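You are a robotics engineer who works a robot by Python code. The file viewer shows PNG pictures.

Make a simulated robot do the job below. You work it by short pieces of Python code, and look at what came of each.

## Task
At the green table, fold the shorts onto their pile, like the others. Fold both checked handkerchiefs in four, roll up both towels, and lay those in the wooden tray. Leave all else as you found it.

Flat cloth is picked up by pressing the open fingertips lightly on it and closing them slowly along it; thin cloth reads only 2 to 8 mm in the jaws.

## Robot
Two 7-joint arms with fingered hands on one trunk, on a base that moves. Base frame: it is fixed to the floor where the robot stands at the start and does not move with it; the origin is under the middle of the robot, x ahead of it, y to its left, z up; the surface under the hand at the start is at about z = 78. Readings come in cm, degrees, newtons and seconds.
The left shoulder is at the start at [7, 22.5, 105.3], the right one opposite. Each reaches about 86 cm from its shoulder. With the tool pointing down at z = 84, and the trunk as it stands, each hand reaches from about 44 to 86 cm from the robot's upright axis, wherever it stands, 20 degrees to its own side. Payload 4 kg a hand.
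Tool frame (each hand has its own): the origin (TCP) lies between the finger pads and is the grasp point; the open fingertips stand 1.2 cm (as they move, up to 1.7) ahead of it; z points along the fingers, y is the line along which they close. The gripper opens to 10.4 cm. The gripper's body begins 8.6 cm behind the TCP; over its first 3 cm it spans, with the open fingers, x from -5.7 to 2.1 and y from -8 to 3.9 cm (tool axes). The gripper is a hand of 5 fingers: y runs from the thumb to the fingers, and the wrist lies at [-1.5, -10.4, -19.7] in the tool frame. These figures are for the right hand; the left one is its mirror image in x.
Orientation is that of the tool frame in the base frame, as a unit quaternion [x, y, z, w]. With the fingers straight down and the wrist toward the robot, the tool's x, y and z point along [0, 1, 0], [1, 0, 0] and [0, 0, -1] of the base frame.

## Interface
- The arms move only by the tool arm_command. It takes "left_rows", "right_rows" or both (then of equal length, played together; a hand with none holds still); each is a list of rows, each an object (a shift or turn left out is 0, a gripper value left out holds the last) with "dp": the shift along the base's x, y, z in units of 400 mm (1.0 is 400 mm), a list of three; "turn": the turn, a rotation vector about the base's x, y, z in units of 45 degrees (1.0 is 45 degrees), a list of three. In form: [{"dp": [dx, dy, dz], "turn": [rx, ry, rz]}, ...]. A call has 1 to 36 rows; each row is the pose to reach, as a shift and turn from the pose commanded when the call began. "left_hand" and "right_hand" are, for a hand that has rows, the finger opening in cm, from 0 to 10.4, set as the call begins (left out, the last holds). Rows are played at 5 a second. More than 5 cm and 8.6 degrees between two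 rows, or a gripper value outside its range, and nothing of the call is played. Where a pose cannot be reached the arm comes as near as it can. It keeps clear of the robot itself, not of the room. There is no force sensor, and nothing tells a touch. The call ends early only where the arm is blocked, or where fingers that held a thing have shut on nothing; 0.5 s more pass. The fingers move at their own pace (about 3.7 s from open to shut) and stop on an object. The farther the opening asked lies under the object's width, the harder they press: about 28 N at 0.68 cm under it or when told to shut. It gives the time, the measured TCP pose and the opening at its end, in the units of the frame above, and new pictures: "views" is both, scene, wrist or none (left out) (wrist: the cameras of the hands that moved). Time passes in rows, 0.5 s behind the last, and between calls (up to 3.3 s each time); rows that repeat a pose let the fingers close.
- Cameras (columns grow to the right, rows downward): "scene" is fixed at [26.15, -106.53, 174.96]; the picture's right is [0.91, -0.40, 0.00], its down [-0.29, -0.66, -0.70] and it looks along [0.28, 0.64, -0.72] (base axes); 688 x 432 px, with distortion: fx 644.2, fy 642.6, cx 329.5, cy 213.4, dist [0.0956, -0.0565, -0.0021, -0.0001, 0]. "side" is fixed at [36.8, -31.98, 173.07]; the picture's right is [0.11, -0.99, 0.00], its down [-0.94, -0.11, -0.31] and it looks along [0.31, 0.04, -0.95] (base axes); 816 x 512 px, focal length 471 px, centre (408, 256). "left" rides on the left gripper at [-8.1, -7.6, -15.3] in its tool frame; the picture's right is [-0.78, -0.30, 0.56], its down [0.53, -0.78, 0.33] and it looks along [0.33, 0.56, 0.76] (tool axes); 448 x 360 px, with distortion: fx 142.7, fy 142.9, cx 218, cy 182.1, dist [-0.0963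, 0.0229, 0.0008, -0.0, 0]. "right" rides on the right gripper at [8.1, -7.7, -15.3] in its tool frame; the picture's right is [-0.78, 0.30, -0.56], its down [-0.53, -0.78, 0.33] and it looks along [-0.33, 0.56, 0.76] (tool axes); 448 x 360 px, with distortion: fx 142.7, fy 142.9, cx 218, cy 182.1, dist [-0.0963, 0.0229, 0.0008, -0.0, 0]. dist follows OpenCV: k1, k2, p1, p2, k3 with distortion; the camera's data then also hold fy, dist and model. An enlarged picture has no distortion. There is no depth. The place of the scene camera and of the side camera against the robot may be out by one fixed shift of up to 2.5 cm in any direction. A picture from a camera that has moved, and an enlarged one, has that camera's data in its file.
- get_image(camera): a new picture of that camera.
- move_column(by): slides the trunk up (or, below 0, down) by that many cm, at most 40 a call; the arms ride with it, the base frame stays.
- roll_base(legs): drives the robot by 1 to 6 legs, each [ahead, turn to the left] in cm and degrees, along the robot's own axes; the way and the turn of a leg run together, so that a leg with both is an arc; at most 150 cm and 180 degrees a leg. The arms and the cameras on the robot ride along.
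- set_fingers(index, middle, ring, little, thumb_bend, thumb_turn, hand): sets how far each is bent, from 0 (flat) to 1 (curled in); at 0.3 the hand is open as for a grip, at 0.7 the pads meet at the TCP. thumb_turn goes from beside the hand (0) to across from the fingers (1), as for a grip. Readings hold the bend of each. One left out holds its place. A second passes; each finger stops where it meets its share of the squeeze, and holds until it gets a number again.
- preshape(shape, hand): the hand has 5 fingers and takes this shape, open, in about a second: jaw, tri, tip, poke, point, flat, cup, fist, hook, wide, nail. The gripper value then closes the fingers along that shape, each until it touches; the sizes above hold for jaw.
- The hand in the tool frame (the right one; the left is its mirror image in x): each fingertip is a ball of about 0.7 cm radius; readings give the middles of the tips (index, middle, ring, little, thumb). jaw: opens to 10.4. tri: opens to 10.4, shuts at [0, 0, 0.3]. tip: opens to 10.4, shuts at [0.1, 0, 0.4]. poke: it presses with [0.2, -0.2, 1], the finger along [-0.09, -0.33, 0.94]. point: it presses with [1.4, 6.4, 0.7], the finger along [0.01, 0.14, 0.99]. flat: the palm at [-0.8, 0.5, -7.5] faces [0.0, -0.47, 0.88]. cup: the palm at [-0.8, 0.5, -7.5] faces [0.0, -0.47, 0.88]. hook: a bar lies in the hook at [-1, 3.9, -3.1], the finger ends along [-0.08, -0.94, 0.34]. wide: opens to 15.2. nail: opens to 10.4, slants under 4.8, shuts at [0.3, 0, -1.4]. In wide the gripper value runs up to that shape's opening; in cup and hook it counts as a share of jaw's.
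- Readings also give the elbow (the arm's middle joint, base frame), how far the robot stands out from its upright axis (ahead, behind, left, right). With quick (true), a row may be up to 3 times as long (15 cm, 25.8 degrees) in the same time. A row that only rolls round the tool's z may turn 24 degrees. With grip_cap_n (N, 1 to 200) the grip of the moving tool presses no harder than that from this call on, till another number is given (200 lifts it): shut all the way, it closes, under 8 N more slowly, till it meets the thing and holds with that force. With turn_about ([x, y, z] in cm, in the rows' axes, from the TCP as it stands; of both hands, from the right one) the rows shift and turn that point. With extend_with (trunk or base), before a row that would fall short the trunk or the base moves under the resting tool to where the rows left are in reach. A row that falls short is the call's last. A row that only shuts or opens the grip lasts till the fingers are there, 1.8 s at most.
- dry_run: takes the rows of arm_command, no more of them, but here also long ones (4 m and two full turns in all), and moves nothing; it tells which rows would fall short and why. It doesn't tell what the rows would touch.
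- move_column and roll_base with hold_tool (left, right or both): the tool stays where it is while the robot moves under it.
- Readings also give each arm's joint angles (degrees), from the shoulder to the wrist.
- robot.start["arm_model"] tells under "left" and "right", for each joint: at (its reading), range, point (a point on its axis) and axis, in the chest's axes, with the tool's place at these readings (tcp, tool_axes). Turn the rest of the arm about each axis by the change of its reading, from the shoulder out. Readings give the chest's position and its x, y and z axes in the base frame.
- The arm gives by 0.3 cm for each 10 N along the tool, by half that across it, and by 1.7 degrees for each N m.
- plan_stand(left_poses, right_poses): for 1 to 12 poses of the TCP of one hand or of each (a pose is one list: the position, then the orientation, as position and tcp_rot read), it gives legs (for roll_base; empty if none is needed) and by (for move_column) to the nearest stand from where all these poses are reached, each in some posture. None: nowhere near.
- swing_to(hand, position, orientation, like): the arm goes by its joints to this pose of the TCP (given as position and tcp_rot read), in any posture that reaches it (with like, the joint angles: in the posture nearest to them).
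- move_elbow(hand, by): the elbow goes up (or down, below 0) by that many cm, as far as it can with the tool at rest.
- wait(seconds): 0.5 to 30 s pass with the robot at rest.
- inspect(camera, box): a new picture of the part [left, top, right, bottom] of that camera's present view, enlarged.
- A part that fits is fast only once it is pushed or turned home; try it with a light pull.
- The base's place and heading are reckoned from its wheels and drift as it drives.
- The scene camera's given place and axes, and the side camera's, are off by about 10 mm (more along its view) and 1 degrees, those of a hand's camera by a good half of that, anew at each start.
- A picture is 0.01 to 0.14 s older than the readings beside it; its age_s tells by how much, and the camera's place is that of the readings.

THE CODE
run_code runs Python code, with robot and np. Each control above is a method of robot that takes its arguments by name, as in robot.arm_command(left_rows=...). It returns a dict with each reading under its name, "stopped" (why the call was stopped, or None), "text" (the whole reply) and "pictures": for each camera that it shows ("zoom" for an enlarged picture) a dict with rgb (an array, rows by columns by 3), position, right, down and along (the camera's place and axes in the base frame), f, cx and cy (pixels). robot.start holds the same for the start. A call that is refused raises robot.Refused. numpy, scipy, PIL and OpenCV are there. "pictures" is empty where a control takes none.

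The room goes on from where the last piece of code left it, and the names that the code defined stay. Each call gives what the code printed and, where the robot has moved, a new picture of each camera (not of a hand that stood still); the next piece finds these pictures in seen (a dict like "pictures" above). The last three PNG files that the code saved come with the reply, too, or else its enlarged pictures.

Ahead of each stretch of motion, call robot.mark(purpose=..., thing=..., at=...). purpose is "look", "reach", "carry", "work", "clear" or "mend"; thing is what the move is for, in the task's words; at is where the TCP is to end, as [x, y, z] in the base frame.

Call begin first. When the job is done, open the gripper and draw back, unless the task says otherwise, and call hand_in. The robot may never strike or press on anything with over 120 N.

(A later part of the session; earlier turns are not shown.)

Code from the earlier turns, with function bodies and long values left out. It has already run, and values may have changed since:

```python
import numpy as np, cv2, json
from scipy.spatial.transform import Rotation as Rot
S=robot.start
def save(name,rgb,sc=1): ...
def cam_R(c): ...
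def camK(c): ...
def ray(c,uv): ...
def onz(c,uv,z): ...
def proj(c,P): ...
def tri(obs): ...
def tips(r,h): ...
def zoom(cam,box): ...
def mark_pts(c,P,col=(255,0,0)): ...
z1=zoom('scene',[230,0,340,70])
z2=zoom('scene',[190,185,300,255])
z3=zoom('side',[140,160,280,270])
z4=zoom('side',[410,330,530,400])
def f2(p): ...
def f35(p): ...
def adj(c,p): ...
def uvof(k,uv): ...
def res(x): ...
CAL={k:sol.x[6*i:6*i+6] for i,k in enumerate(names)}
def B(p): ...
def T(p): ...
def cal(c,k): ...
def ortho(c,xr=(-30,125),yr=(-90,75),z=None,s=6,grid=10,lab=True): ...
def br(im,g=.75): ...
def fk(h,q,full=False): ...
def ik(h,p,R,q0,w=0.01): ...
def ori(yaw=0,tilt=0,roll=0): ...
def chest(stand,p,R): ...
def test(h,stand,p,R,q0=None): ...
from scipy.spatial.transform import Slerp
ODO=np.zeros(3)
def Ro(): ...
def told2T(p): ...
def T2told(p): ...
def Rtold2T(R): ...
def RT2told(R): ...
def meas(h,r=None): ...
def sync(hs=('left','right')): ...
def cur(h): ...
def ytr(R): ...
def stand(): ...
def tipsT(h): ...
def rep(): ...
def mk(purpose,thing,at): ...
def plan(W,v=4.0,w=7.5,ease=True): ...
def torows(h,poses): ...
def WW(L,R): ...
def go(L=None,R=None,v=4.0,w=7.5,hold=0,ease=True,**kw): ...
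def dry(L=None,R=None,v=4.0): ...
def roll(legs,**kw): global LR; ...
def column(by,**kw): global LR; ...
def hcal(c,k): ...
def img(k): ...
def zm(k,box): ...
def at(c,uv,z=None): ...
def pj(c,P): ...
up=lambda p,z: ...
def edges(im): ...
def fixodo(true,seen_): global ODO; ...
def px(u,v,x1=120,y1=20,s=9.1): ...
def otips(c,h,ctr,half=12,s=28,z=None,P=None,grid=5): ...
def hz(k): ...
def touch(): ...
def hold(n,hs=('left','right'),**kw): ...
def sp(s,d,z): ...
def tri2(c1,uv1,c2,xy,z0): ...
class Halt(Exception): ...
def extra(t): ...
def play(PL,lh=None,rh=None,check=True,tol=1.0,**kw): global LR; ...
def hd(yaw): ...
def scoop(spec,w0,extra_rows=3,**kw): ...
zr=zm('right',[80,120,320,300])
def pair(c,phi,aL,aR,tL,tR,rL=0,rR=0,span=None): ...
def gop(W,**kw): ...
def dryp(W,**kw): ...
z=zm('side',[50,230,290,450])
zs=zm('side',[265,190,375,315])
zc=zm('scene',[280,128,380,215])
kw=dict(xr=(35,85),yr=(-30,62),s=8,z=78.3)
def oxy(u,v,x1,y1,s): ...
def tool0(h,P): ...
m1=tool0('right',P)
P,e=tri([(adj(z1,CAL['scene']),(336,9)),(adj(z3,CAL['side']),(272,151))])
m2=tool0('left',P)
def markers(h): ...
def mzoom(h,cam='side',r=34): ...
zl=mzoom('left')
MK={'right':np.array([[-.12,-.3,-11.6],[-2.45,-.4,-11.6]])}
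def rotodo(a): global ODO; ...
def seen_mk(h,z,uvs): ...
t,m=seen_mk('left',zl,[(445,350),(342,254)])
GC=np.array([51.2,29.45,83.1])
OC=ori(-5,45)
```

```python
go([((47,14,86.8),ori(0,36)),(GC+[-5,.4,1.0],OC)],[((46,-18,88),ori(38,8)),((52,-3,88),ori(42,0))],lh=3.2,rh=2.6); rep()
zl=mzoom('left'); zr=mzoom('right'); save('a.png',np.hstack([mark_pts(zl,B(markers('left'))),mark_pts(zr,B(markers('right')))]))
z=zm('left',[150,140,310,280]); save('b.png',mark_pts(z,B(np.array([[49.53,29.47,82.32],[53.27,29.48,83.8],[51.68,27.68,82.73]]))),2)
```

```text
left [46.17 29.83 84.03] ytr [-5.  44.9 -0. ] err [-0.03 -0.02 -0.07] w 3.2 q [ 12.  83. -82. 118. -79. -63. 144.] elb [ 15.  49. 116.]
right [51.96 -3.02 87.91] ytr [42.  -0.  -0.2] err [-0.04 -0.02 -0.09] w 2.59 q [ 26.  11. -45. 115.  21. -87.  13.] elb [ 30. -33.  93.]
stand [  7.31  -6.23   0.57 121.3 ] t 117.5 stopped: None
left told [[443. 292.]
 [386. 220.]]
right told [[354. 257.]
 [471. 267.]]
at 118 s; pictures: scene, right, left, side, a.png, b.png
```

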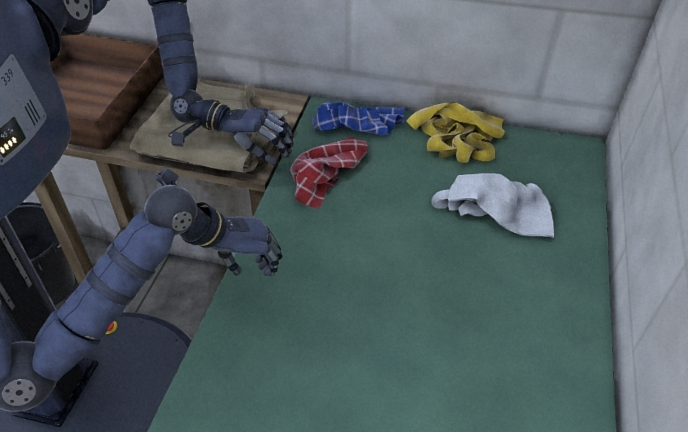

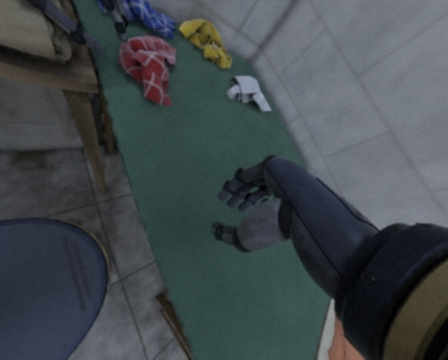

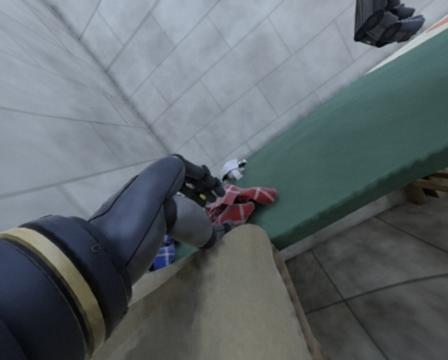

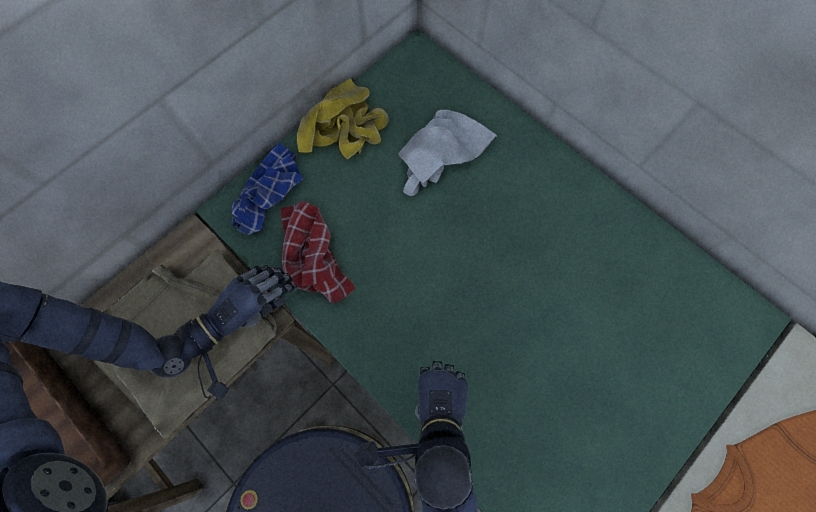

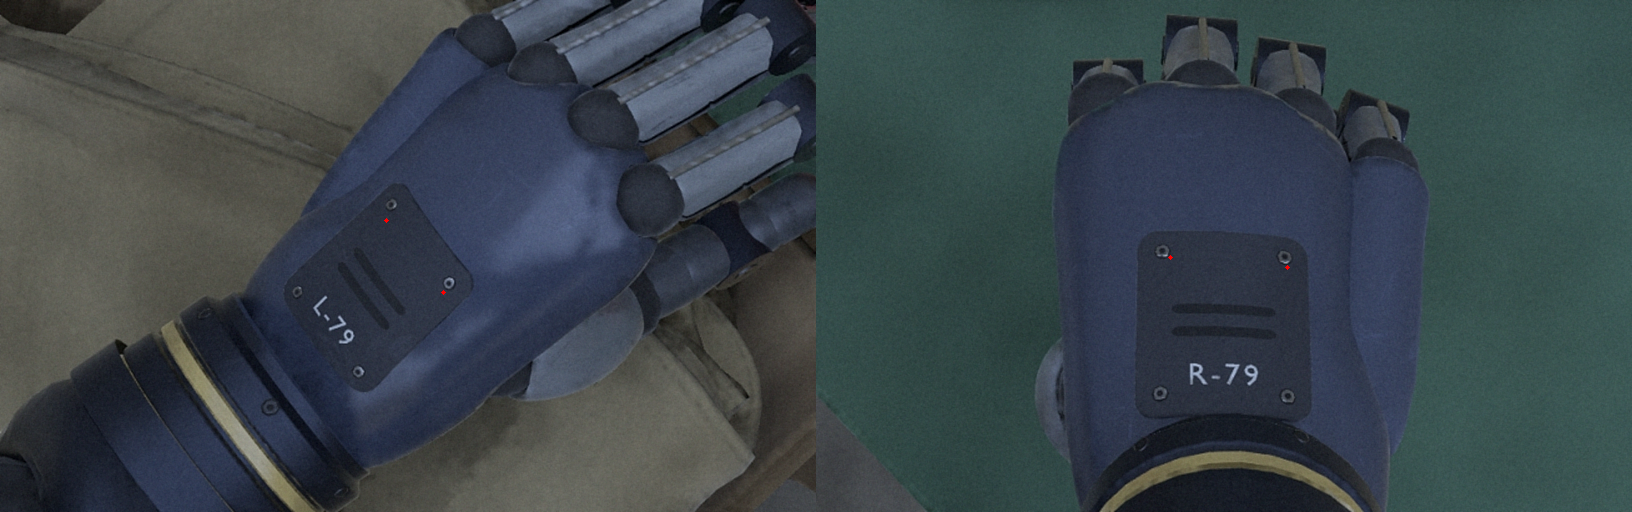

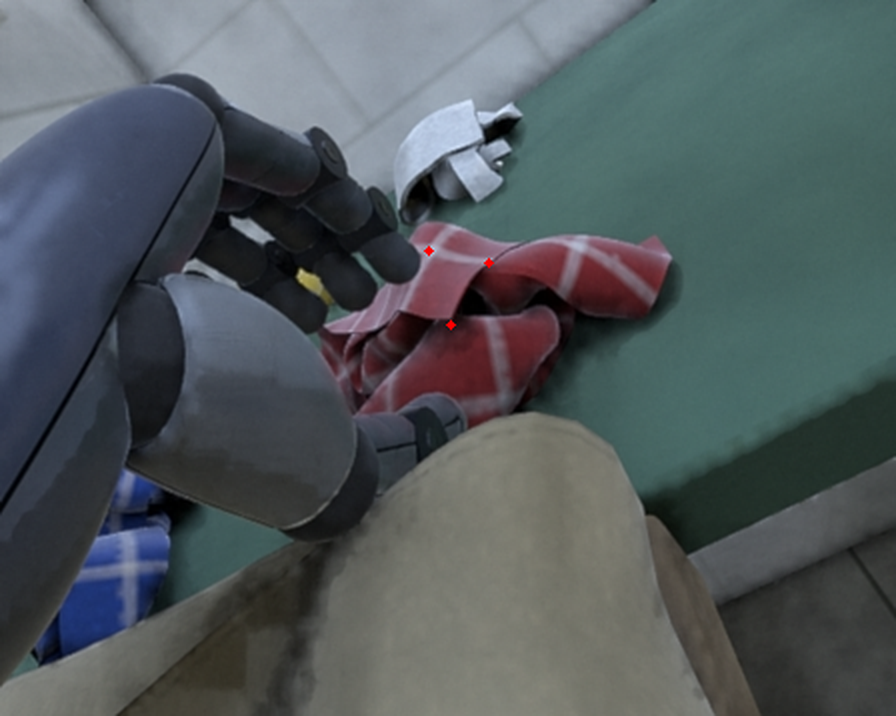

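```python
t1,m1_=seen_mk('left',zl,[(449,283),(391,204)]); t2,m2_=seen_mk('right',zr,[(346,251),(469,257)])
fixodo(np.vstack([t1,t2]),np.vstack([m1_,m2_]))
OC=ori(-5,38)
go([(GC+[-2.5,.2,.3],OC),(GC+[0.1,0,0],OC)],v=1.0)
za_=hz('left')
hold(8,('left',),lh=0)
zb_=hz('left')
mk('work','red handkerchief',(54,30,95))
go([(GC+[1,1,5],ori(-8,32)),(GC+[2,5,11],ori(-15,25))],v=2); rep()
save('a.png',np.hstack([br(za_['rgb']),br(zb_['rgb']),br(hz('left')['rgb'])]),1.2)
zs=zm('side',[245,170,395,325]); zc=zm('scene',[260,80,400,220])
save('b.png',ortho(zs,(44,70),(15,52),s=30,z=79,grid=5)); save('c.png',br(zc['rgb']),2)
```

```text
ODO [-0.06  0.4   0.58] res [ 0.01  0.14 -0.07 -0.02  0.11 -0.06 -0.05 -0.04]
left [53.18 34.37 93.98] ytr [-14.9  24.9   0. ] err [-0.02 -0.08 -0.12] w 0.0 q [ 28. 101. -64. 121. -47. -12. 132.] elb [ 13.  49. 126.]
right [52.05 -2.87 87.89] ytr [41.7 -0.   0. ] err [-0.03 -0.01 -0.11] w 2.59 q [ 26.  11. -45. 115.  21. -86.  13.] elb [ 30. -33.  93.]
stand [  7.39  -5.82   0.28 121.3 ] t 126.0 stopped: None
at 126 s; pictures: scene, left, side, a.png, b.png, c.png
```

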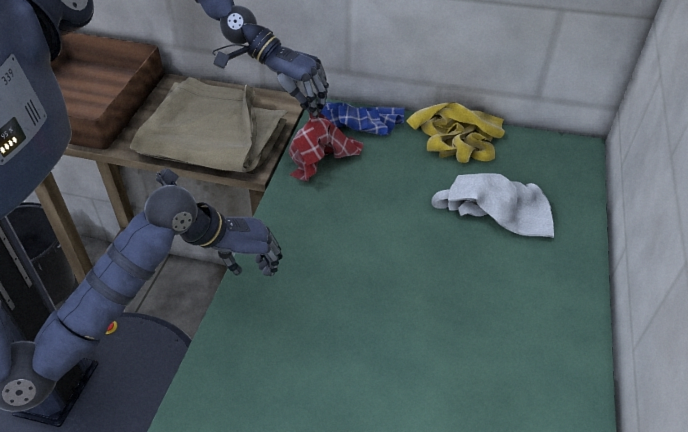

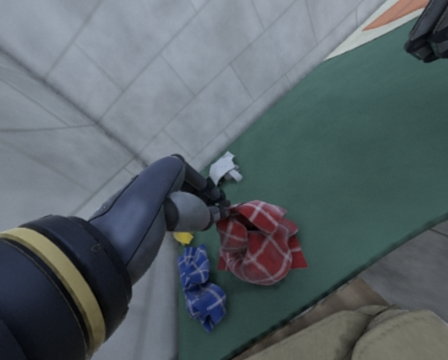

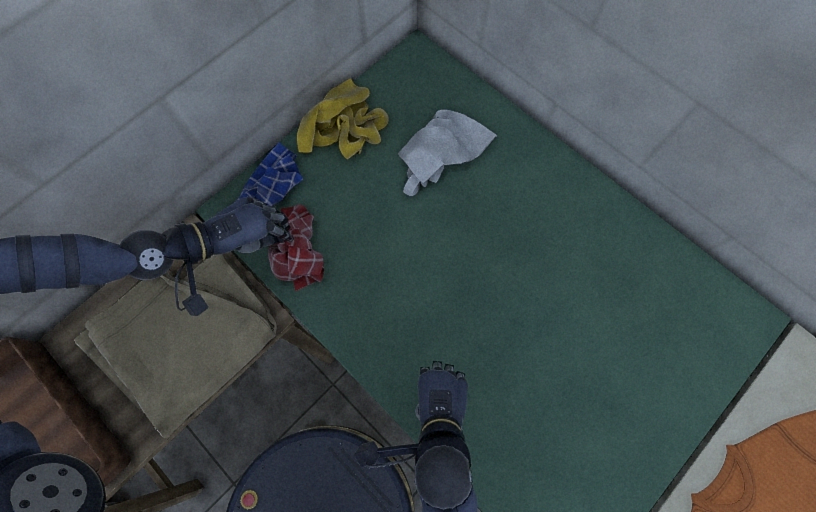

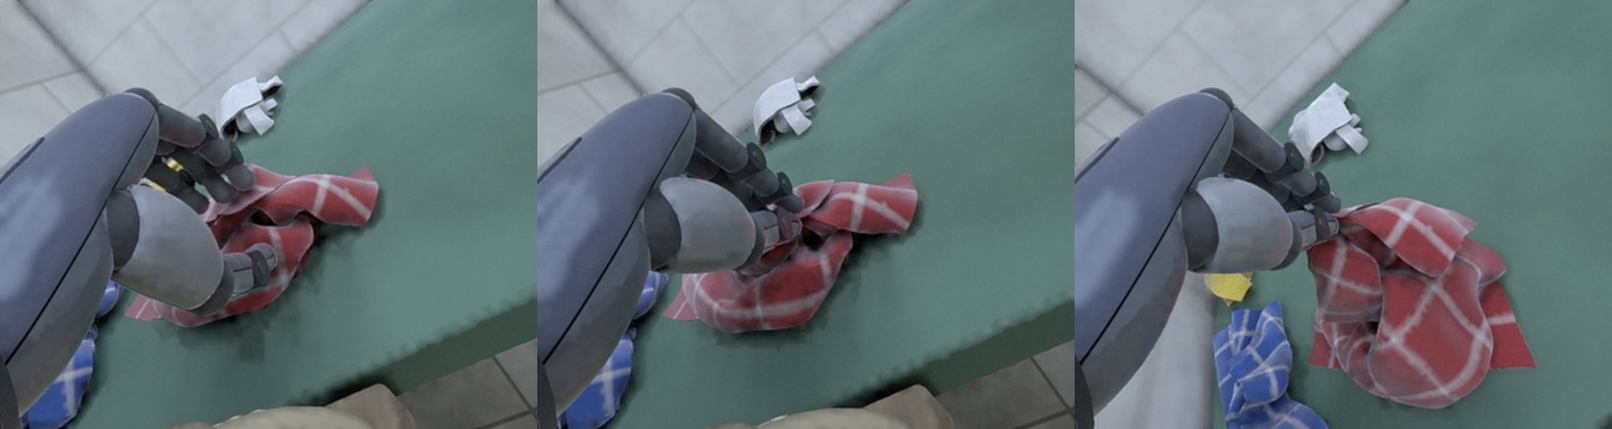

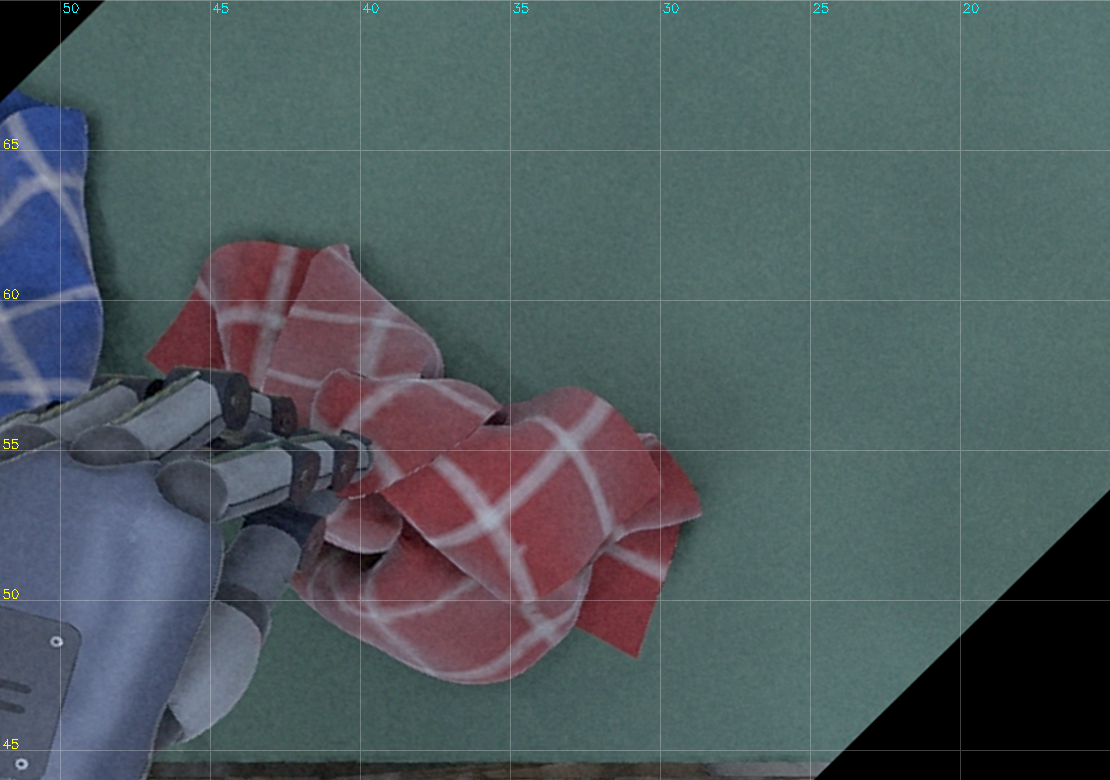

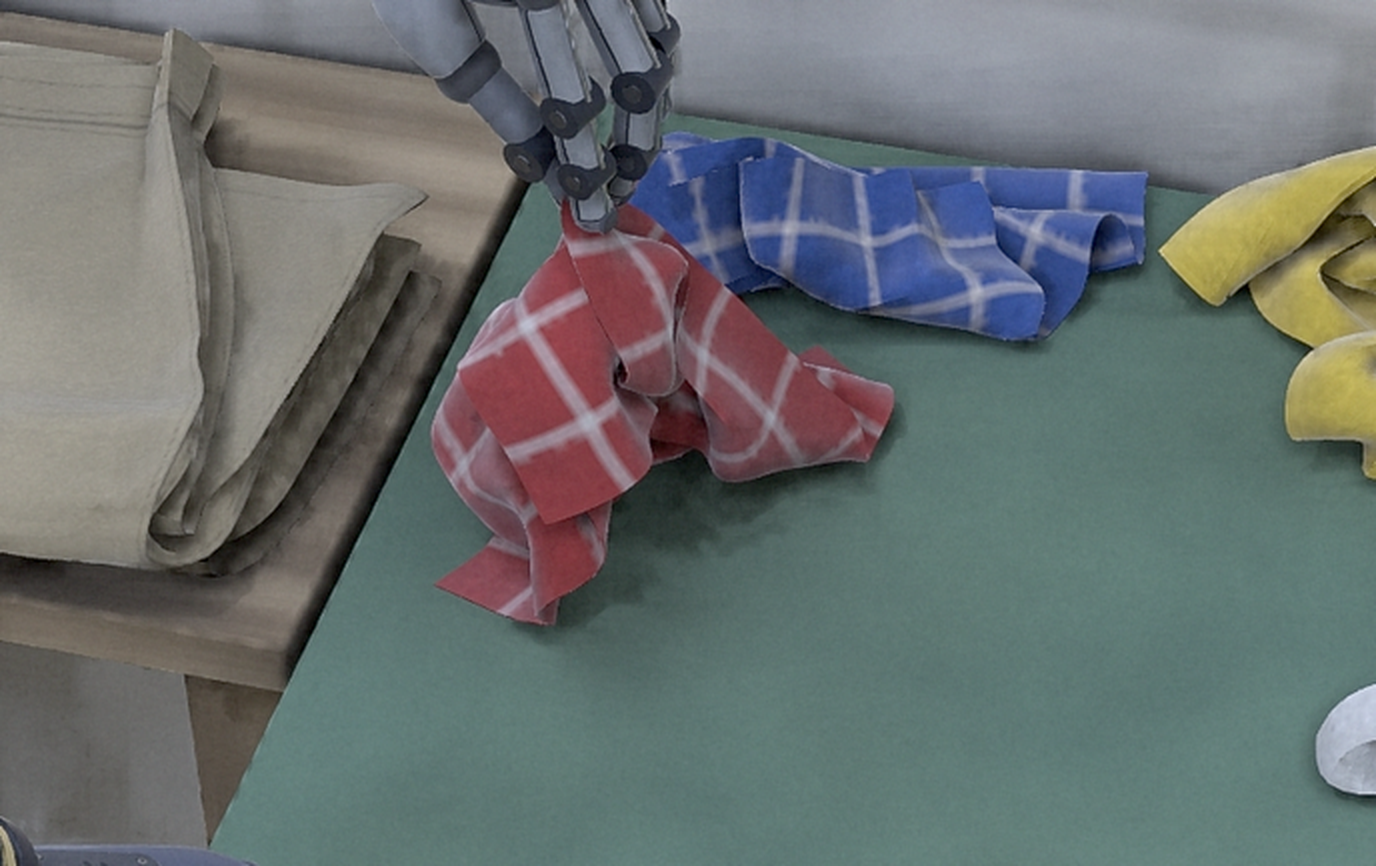

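```python
save('a.png',br(zm('left',[185,180,315,300])['rgb']),2.4)
go([((57,27,105),ori(-20,25)),((60,12,110),ori(-25,25))],[((51,-10,90),ori(40,5)),((52,-16,94),ori(40,15))],v=3.5); rep()
zs=zm('side',[260,170,480,400]); zc=zm('scene',[240,20,440,260])
save('b.png',br(zs['rgb']),1.6); save('c.png',np.hstack([br(zc['rgb']),cv2.resize(br(zm('right',[20,0,220,160])['rgb']),(541,433))]),1.5)
```

```text
left [ 59.97  11.87 109.9 ] ytr [-24.9  24.7  -0. ] err [-0.03 -0.13 -0.1 ] w 0.0 q [-27. 139.  16. 130.   3. -24. 127.] elb [ 28.  38. 143.]
right [ 51.98 -16.03  93.94] ytr [40.2 14.7  0.1] err [-0.02 -0.03 -0.06] w 2.59 q [ 14.  34. -24. 133.  38. -72.   8.] elb [ 23. -46.  95.]
stand [  7.37  -5.79   0.28 121.2 ] t 128.7 stopped: None
at 130 s; pictures: scene, right, left, side, a.png, b.png, c.png
```

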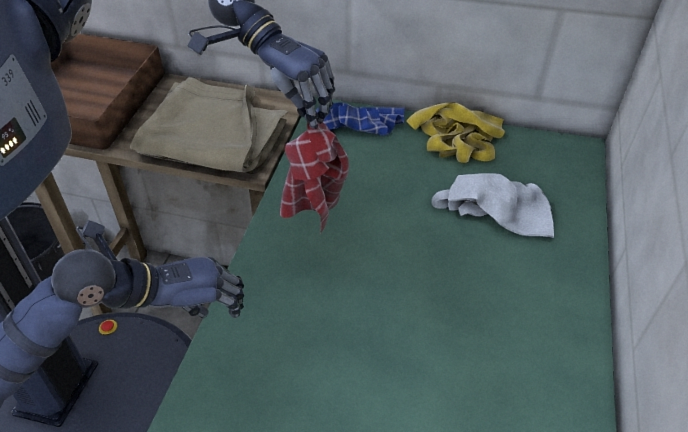

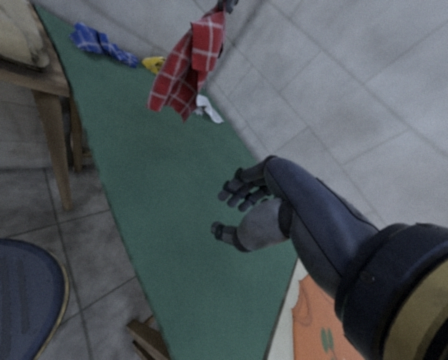

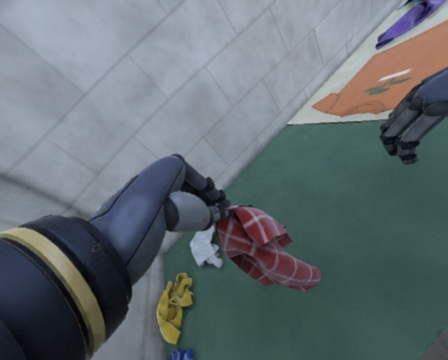

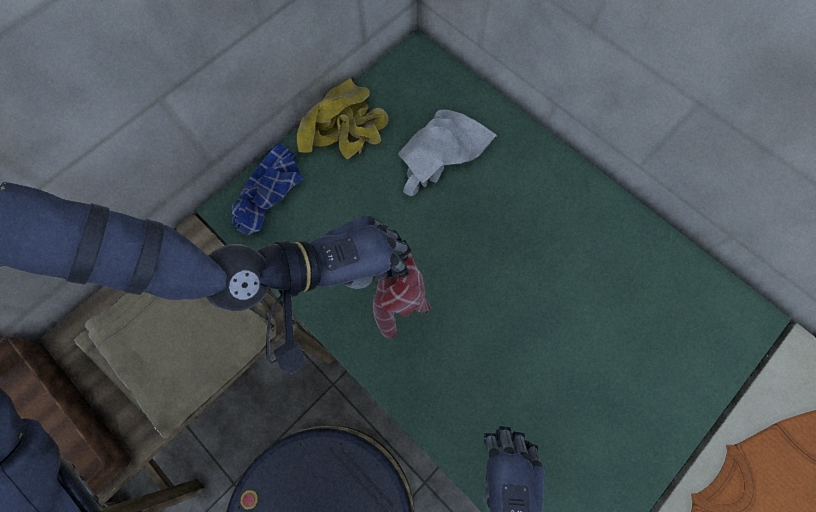

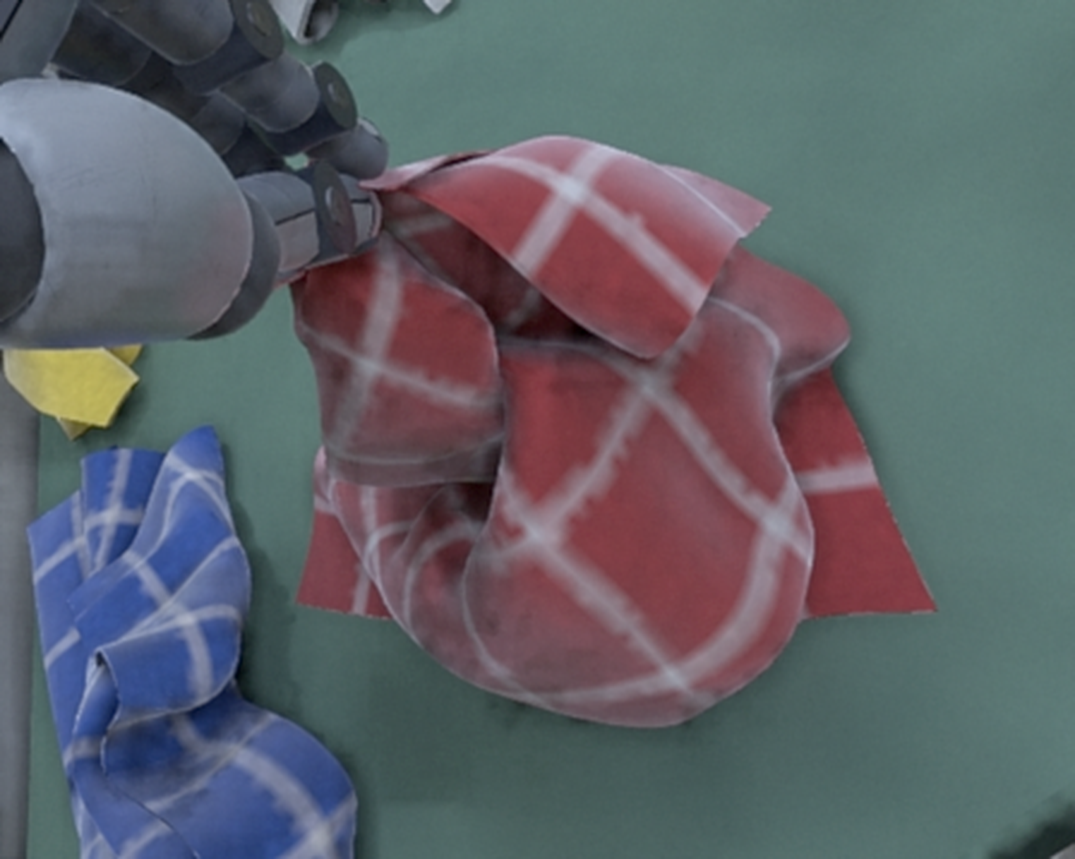

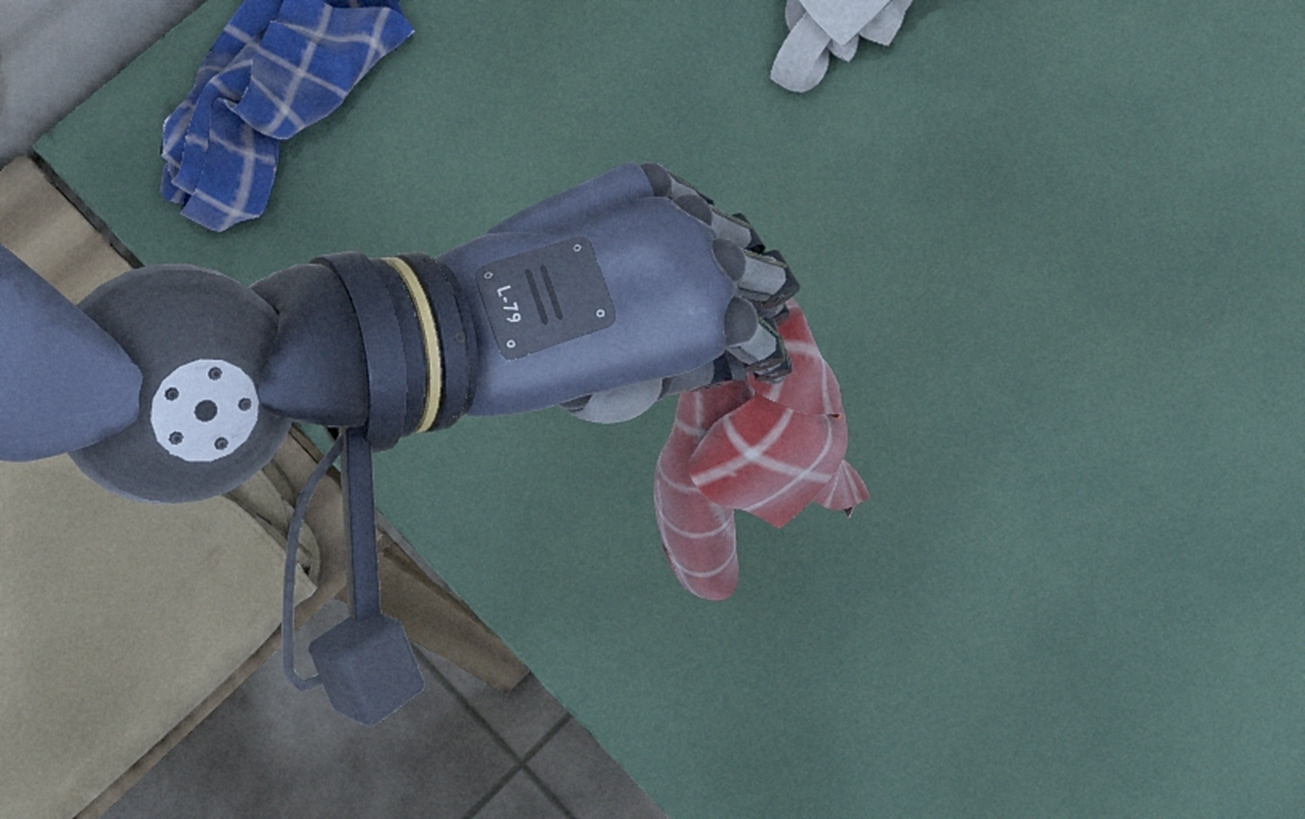

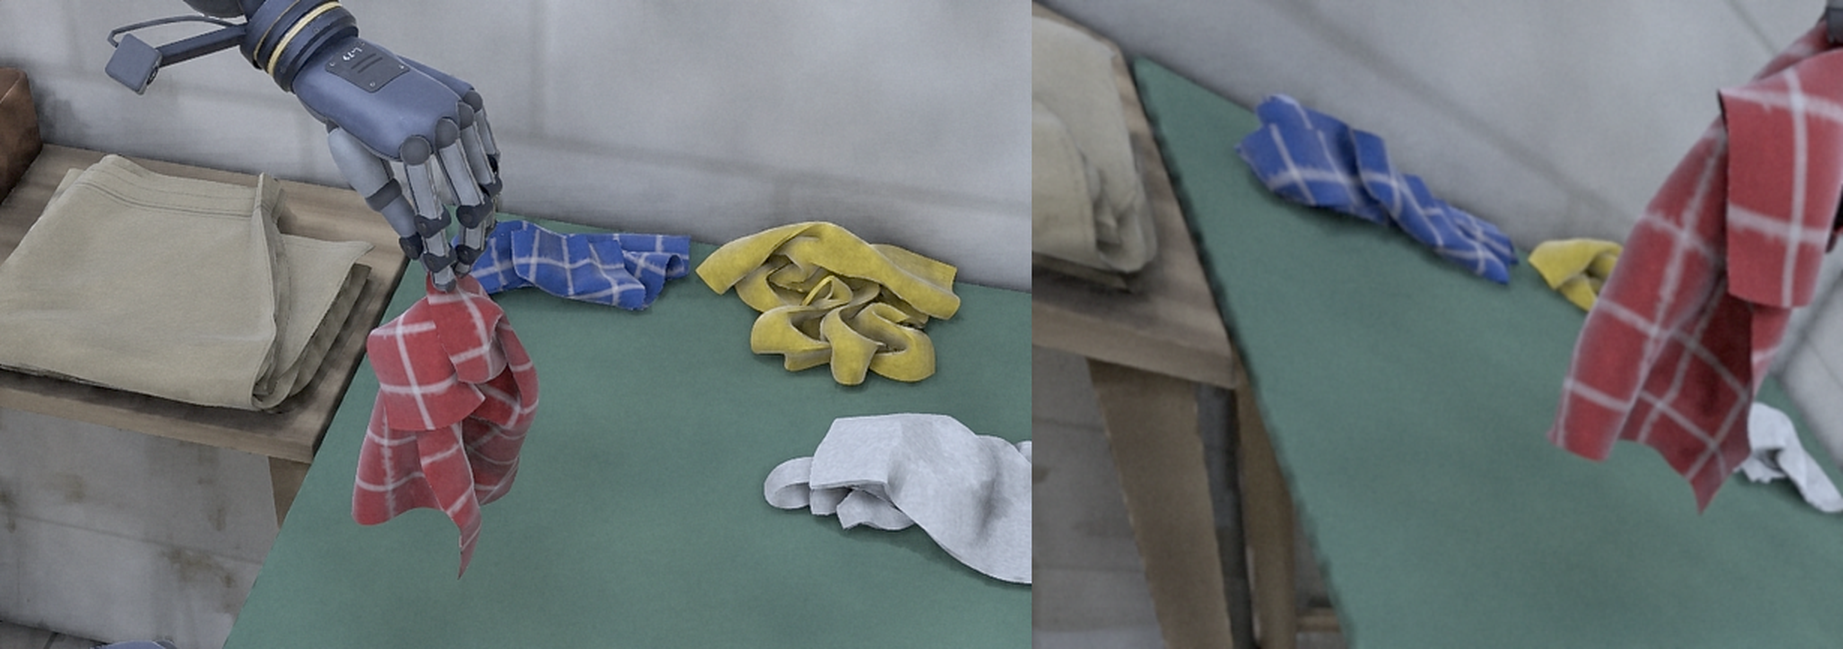

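```python
zs=zm('side',[365,275,445,345]); zc=zm('scene',[270,150,370,240]); zr=zm('right',[135,60,225,135]); zl=zm('left',[250,220,340,310])
save('a.png',np.hstack([br(zs['rgb']),np.pad(br(zc['rgb']),((0,79),(0,0),(0,0)))])); save('b.png',np.hstack([br(zr['rgb']),br(zl['rgb'])]),1.6)
```

```text
at 131 s; pictures: a.png, b.png
```

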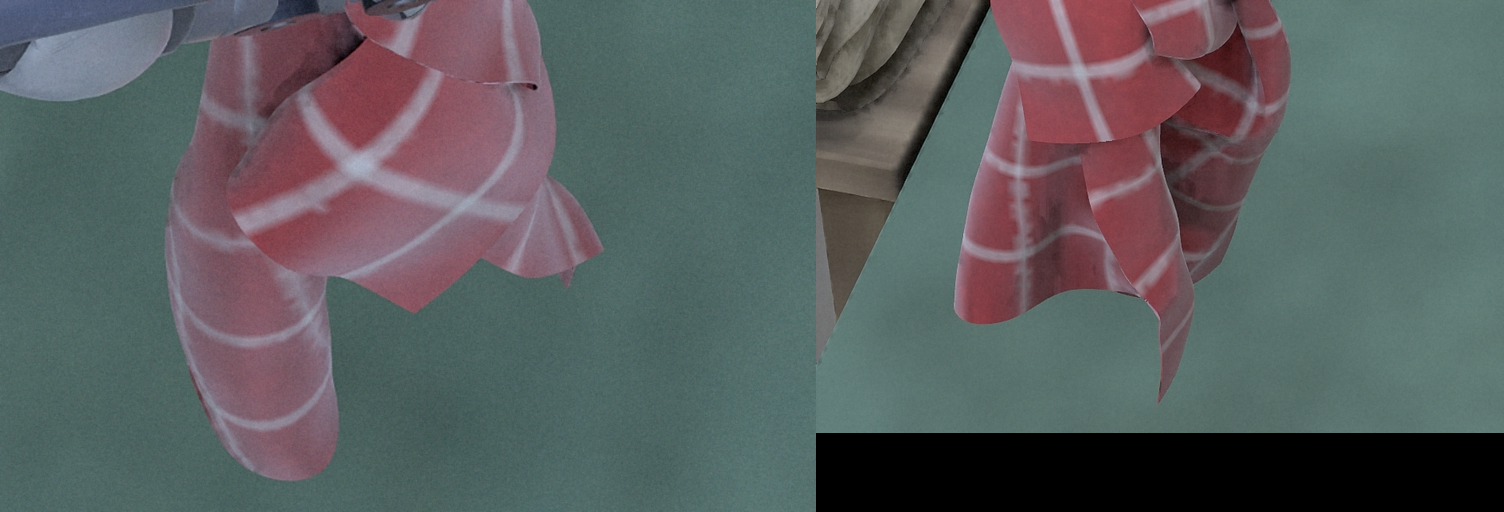

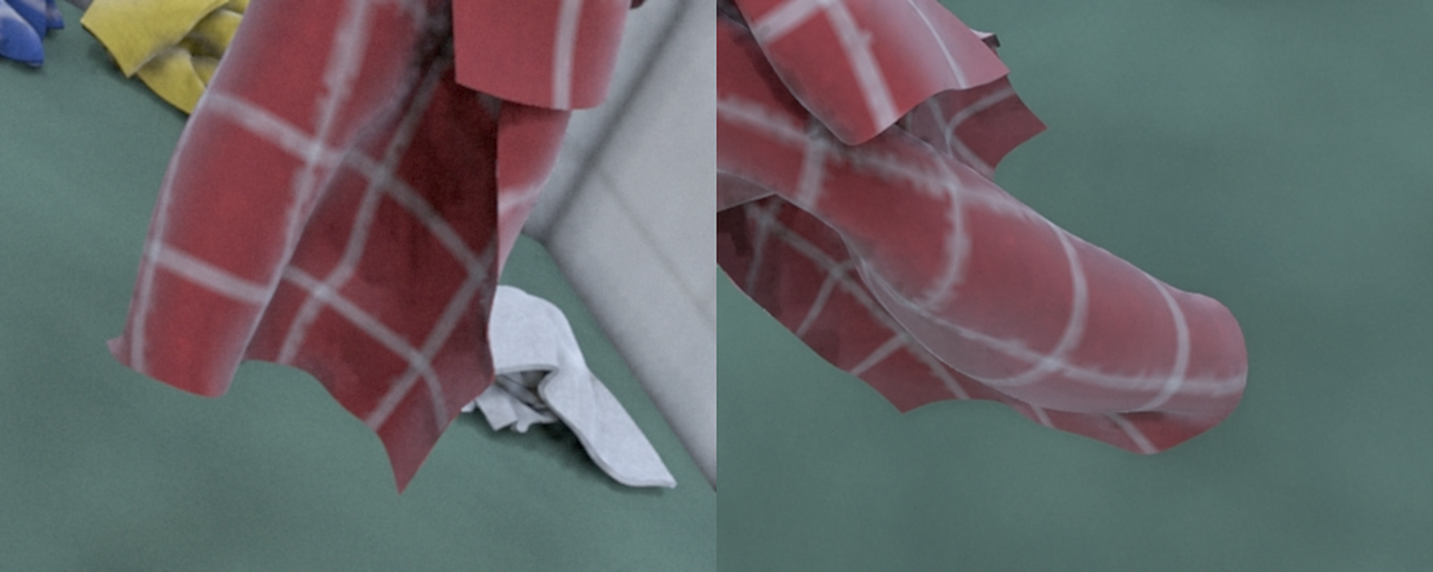

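```python
def tr(*obs):
    P,e=tri([(c,np.array(uv,float)) for c,uv in obs]); print(T(P),e); return T(P)
D=tr((zs,(569,287)),(zc,(344,403)),(zr,(250,308)),(zl,(205,80)))
D2=tr((zc,(344,403)),(zr,(250,308)))
e1=tr((zc,(346,350)),(zr,(231,266)))
e2=tr((zc,(375,312)),(zr,(276,266)))
Bc=tr((zr,(67,214)),(zl,(116,257)))
def frame(z,y):
    z=np.array(z,float);z/=np.linalg.norm(z);y=np.array(y,float);y-=z*(y@z);y/=np.linalg.norm(y);return np.c_[np.cross(y,z),y,z]
def shake(h,yaw,pitch=0,roll=0):
    "tool z along yaw (pitch>0: downward), closing line level, index finger on top"
    z=hd(yaw)*np.cos(np.radians(pitch))-np.array([0,0,np.sin(np.radians(pitch))])
    R=frame(z,hd(yaw+(-90 if h=='right' else 90)))
    return Rot.from_rotvec(z*np.radians(roll)).as_matrix()@R
print(shake('right',60))
```

```text
[61.94  7.06 88.17] [0.13 0.03 0.16 0.14]
[61.96  6.89 88.29] [0.04 0.04]
[61.44  9.02 89.03] [0.09 0.09]
[62.85  8.31 91.08] [0.7 0.7]
[59.71 19.42 83.25] [1.63 1.63]
[[ 0.    0.87  0.5 ]
 [ 0.   -0.5   0.87]
 [ 1.    0.    0.  ]]
at 131 s; pictures: none, as the robot has not moved
```

```python
GD=np.array([62.0,8.5,89.5]); OD=shake('right',72,10)
mk('mend','red handkerchief',GD)
go(R=[(GD-4.0*OD[:,2],OD)],rh=4.2); rep()
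zr=zm('right',[130,120,290,270]); zc=zm('scene',[270,160,380,270]); zs=zm('side',[365,275,485,375])
pp=B(np.array([D,GD]))
save('a.png',mark_pts(zr,pp,(0,255,255)),2); save('b.png',np.hstack([mark_pts(zs,pp,(0,255,255)),np.pad(mark_pts(zc,pp,(0,255,255)),((0,79),(0,0),(0,0)))]))
```

```text
left [ 59.99  11.86 109.89] ytr [-24.9  24.6  -0. ] err [-0.01 -0.14 -0.11] w 0.0 q [-27. 139.  16. 130.   3. -24. 127.] elb [ 27.  38. 143.]
right [60.78  4.74 90.08] ytr [-17.7   0.1  79.8] err [-0.   -0.01 -0.11] w 4.07 q [  2.  -5. -27.  96.  20. -20.  61.] elb [ 17. -25.  89.]
stand [  7.39  -5.84   0.28 121.26] t 134.3 stopped: None
at 134 s; pictures: scene, right, side, a.png, b.png
```

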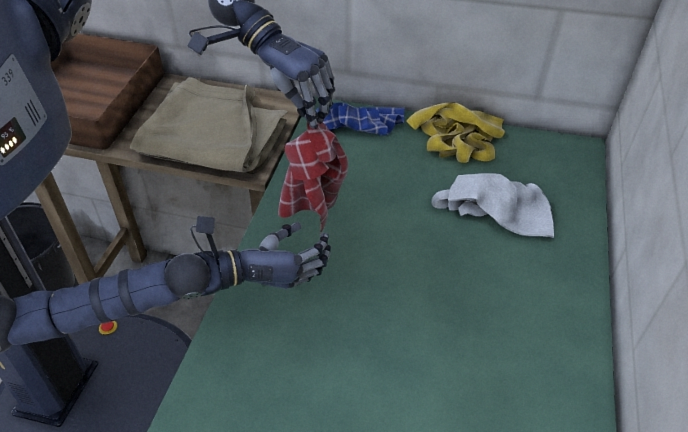

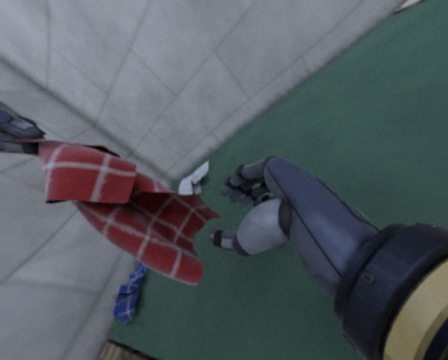

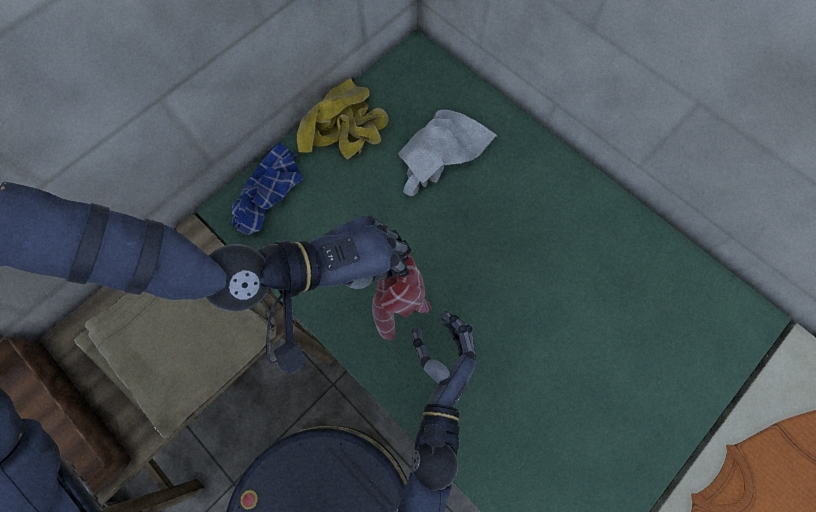

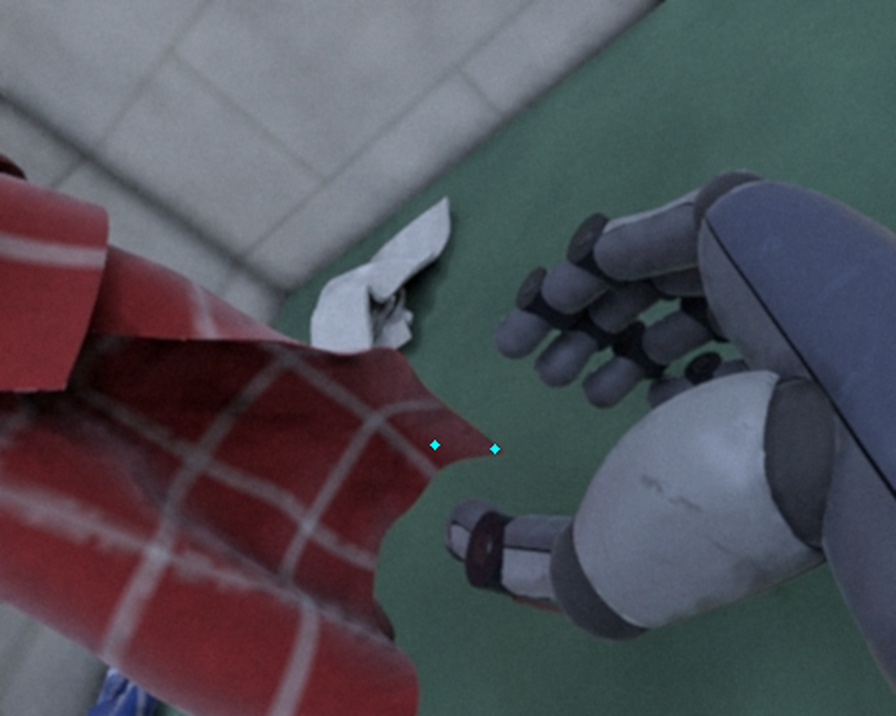

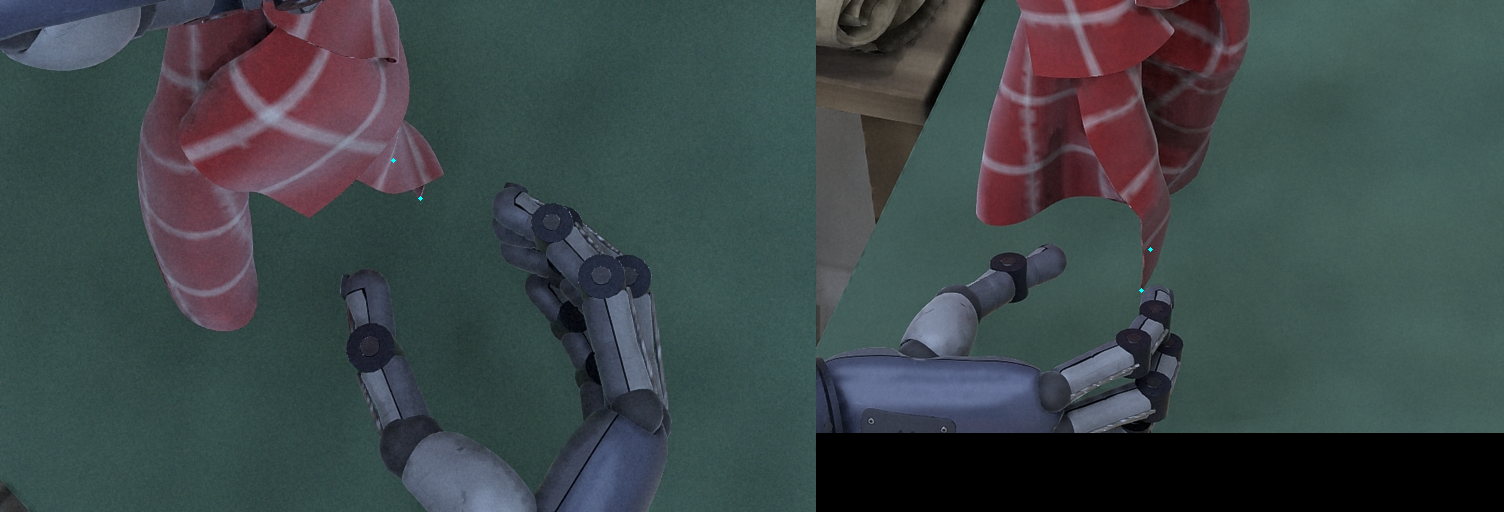

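```python
GD=np.array([62.0,8.2,89.8])
go(R=[(GD,OD)],v=1.5)
hold(9,('right',),rh=0)
save('a.png',br(hz('right')['rgb']),1.5)
go([((58,15,105),ori(-28,30))],[((63,0,98),Slerp([0,1],Rot.from_matrix([OD,ori(30,40)]))(.5).as_matrix())],v=2.5)
go([((57,17,105),ori(-28,30)),((55,27,99),ori(-35,30))],[((63,-1,100),Slerp([0,1],Rot.from_matrix([OD,ori(30,40)]))(.65).as_matrix()),((64,-4,119),ori(25,45))],v=[.6,3],lh=4); rep()
zs=zm('side',[380,240,560,400]); zc=zm('scene',[270,100,450,320])
save('b.png',br(zs['rgb']),1.6); save('c.png',np.hstack([br(zc['rgb']),cv2.resize(br(zm('left',[200,20,440,240])['rgb']),(541,433))]),1.5)
```

```text
left [55.02 26.9  98.92] ytr [-35.1  30.1  -0. ] err [ 0.02 -0.1  -0.08] w 3.96 q [ 44.  96. -67. 119. -13.   8.  91.] elb [ 14.  50. 123.]
right [ 64.01  -4.12 118.89] ytr [25.1 44.9  0.1] err [ 0.01 -0.12 -0.11] w 0.0 q [ 54.  17. -43. 123.  11. -75.  39.] elb [ 41. -37. 104.]
stand [  7.39  -5.8    0.28 121.26] t 145.1 stopped: None
at 146 s; pictures: scene, right, left, side, a.png, b.png, c.png
```

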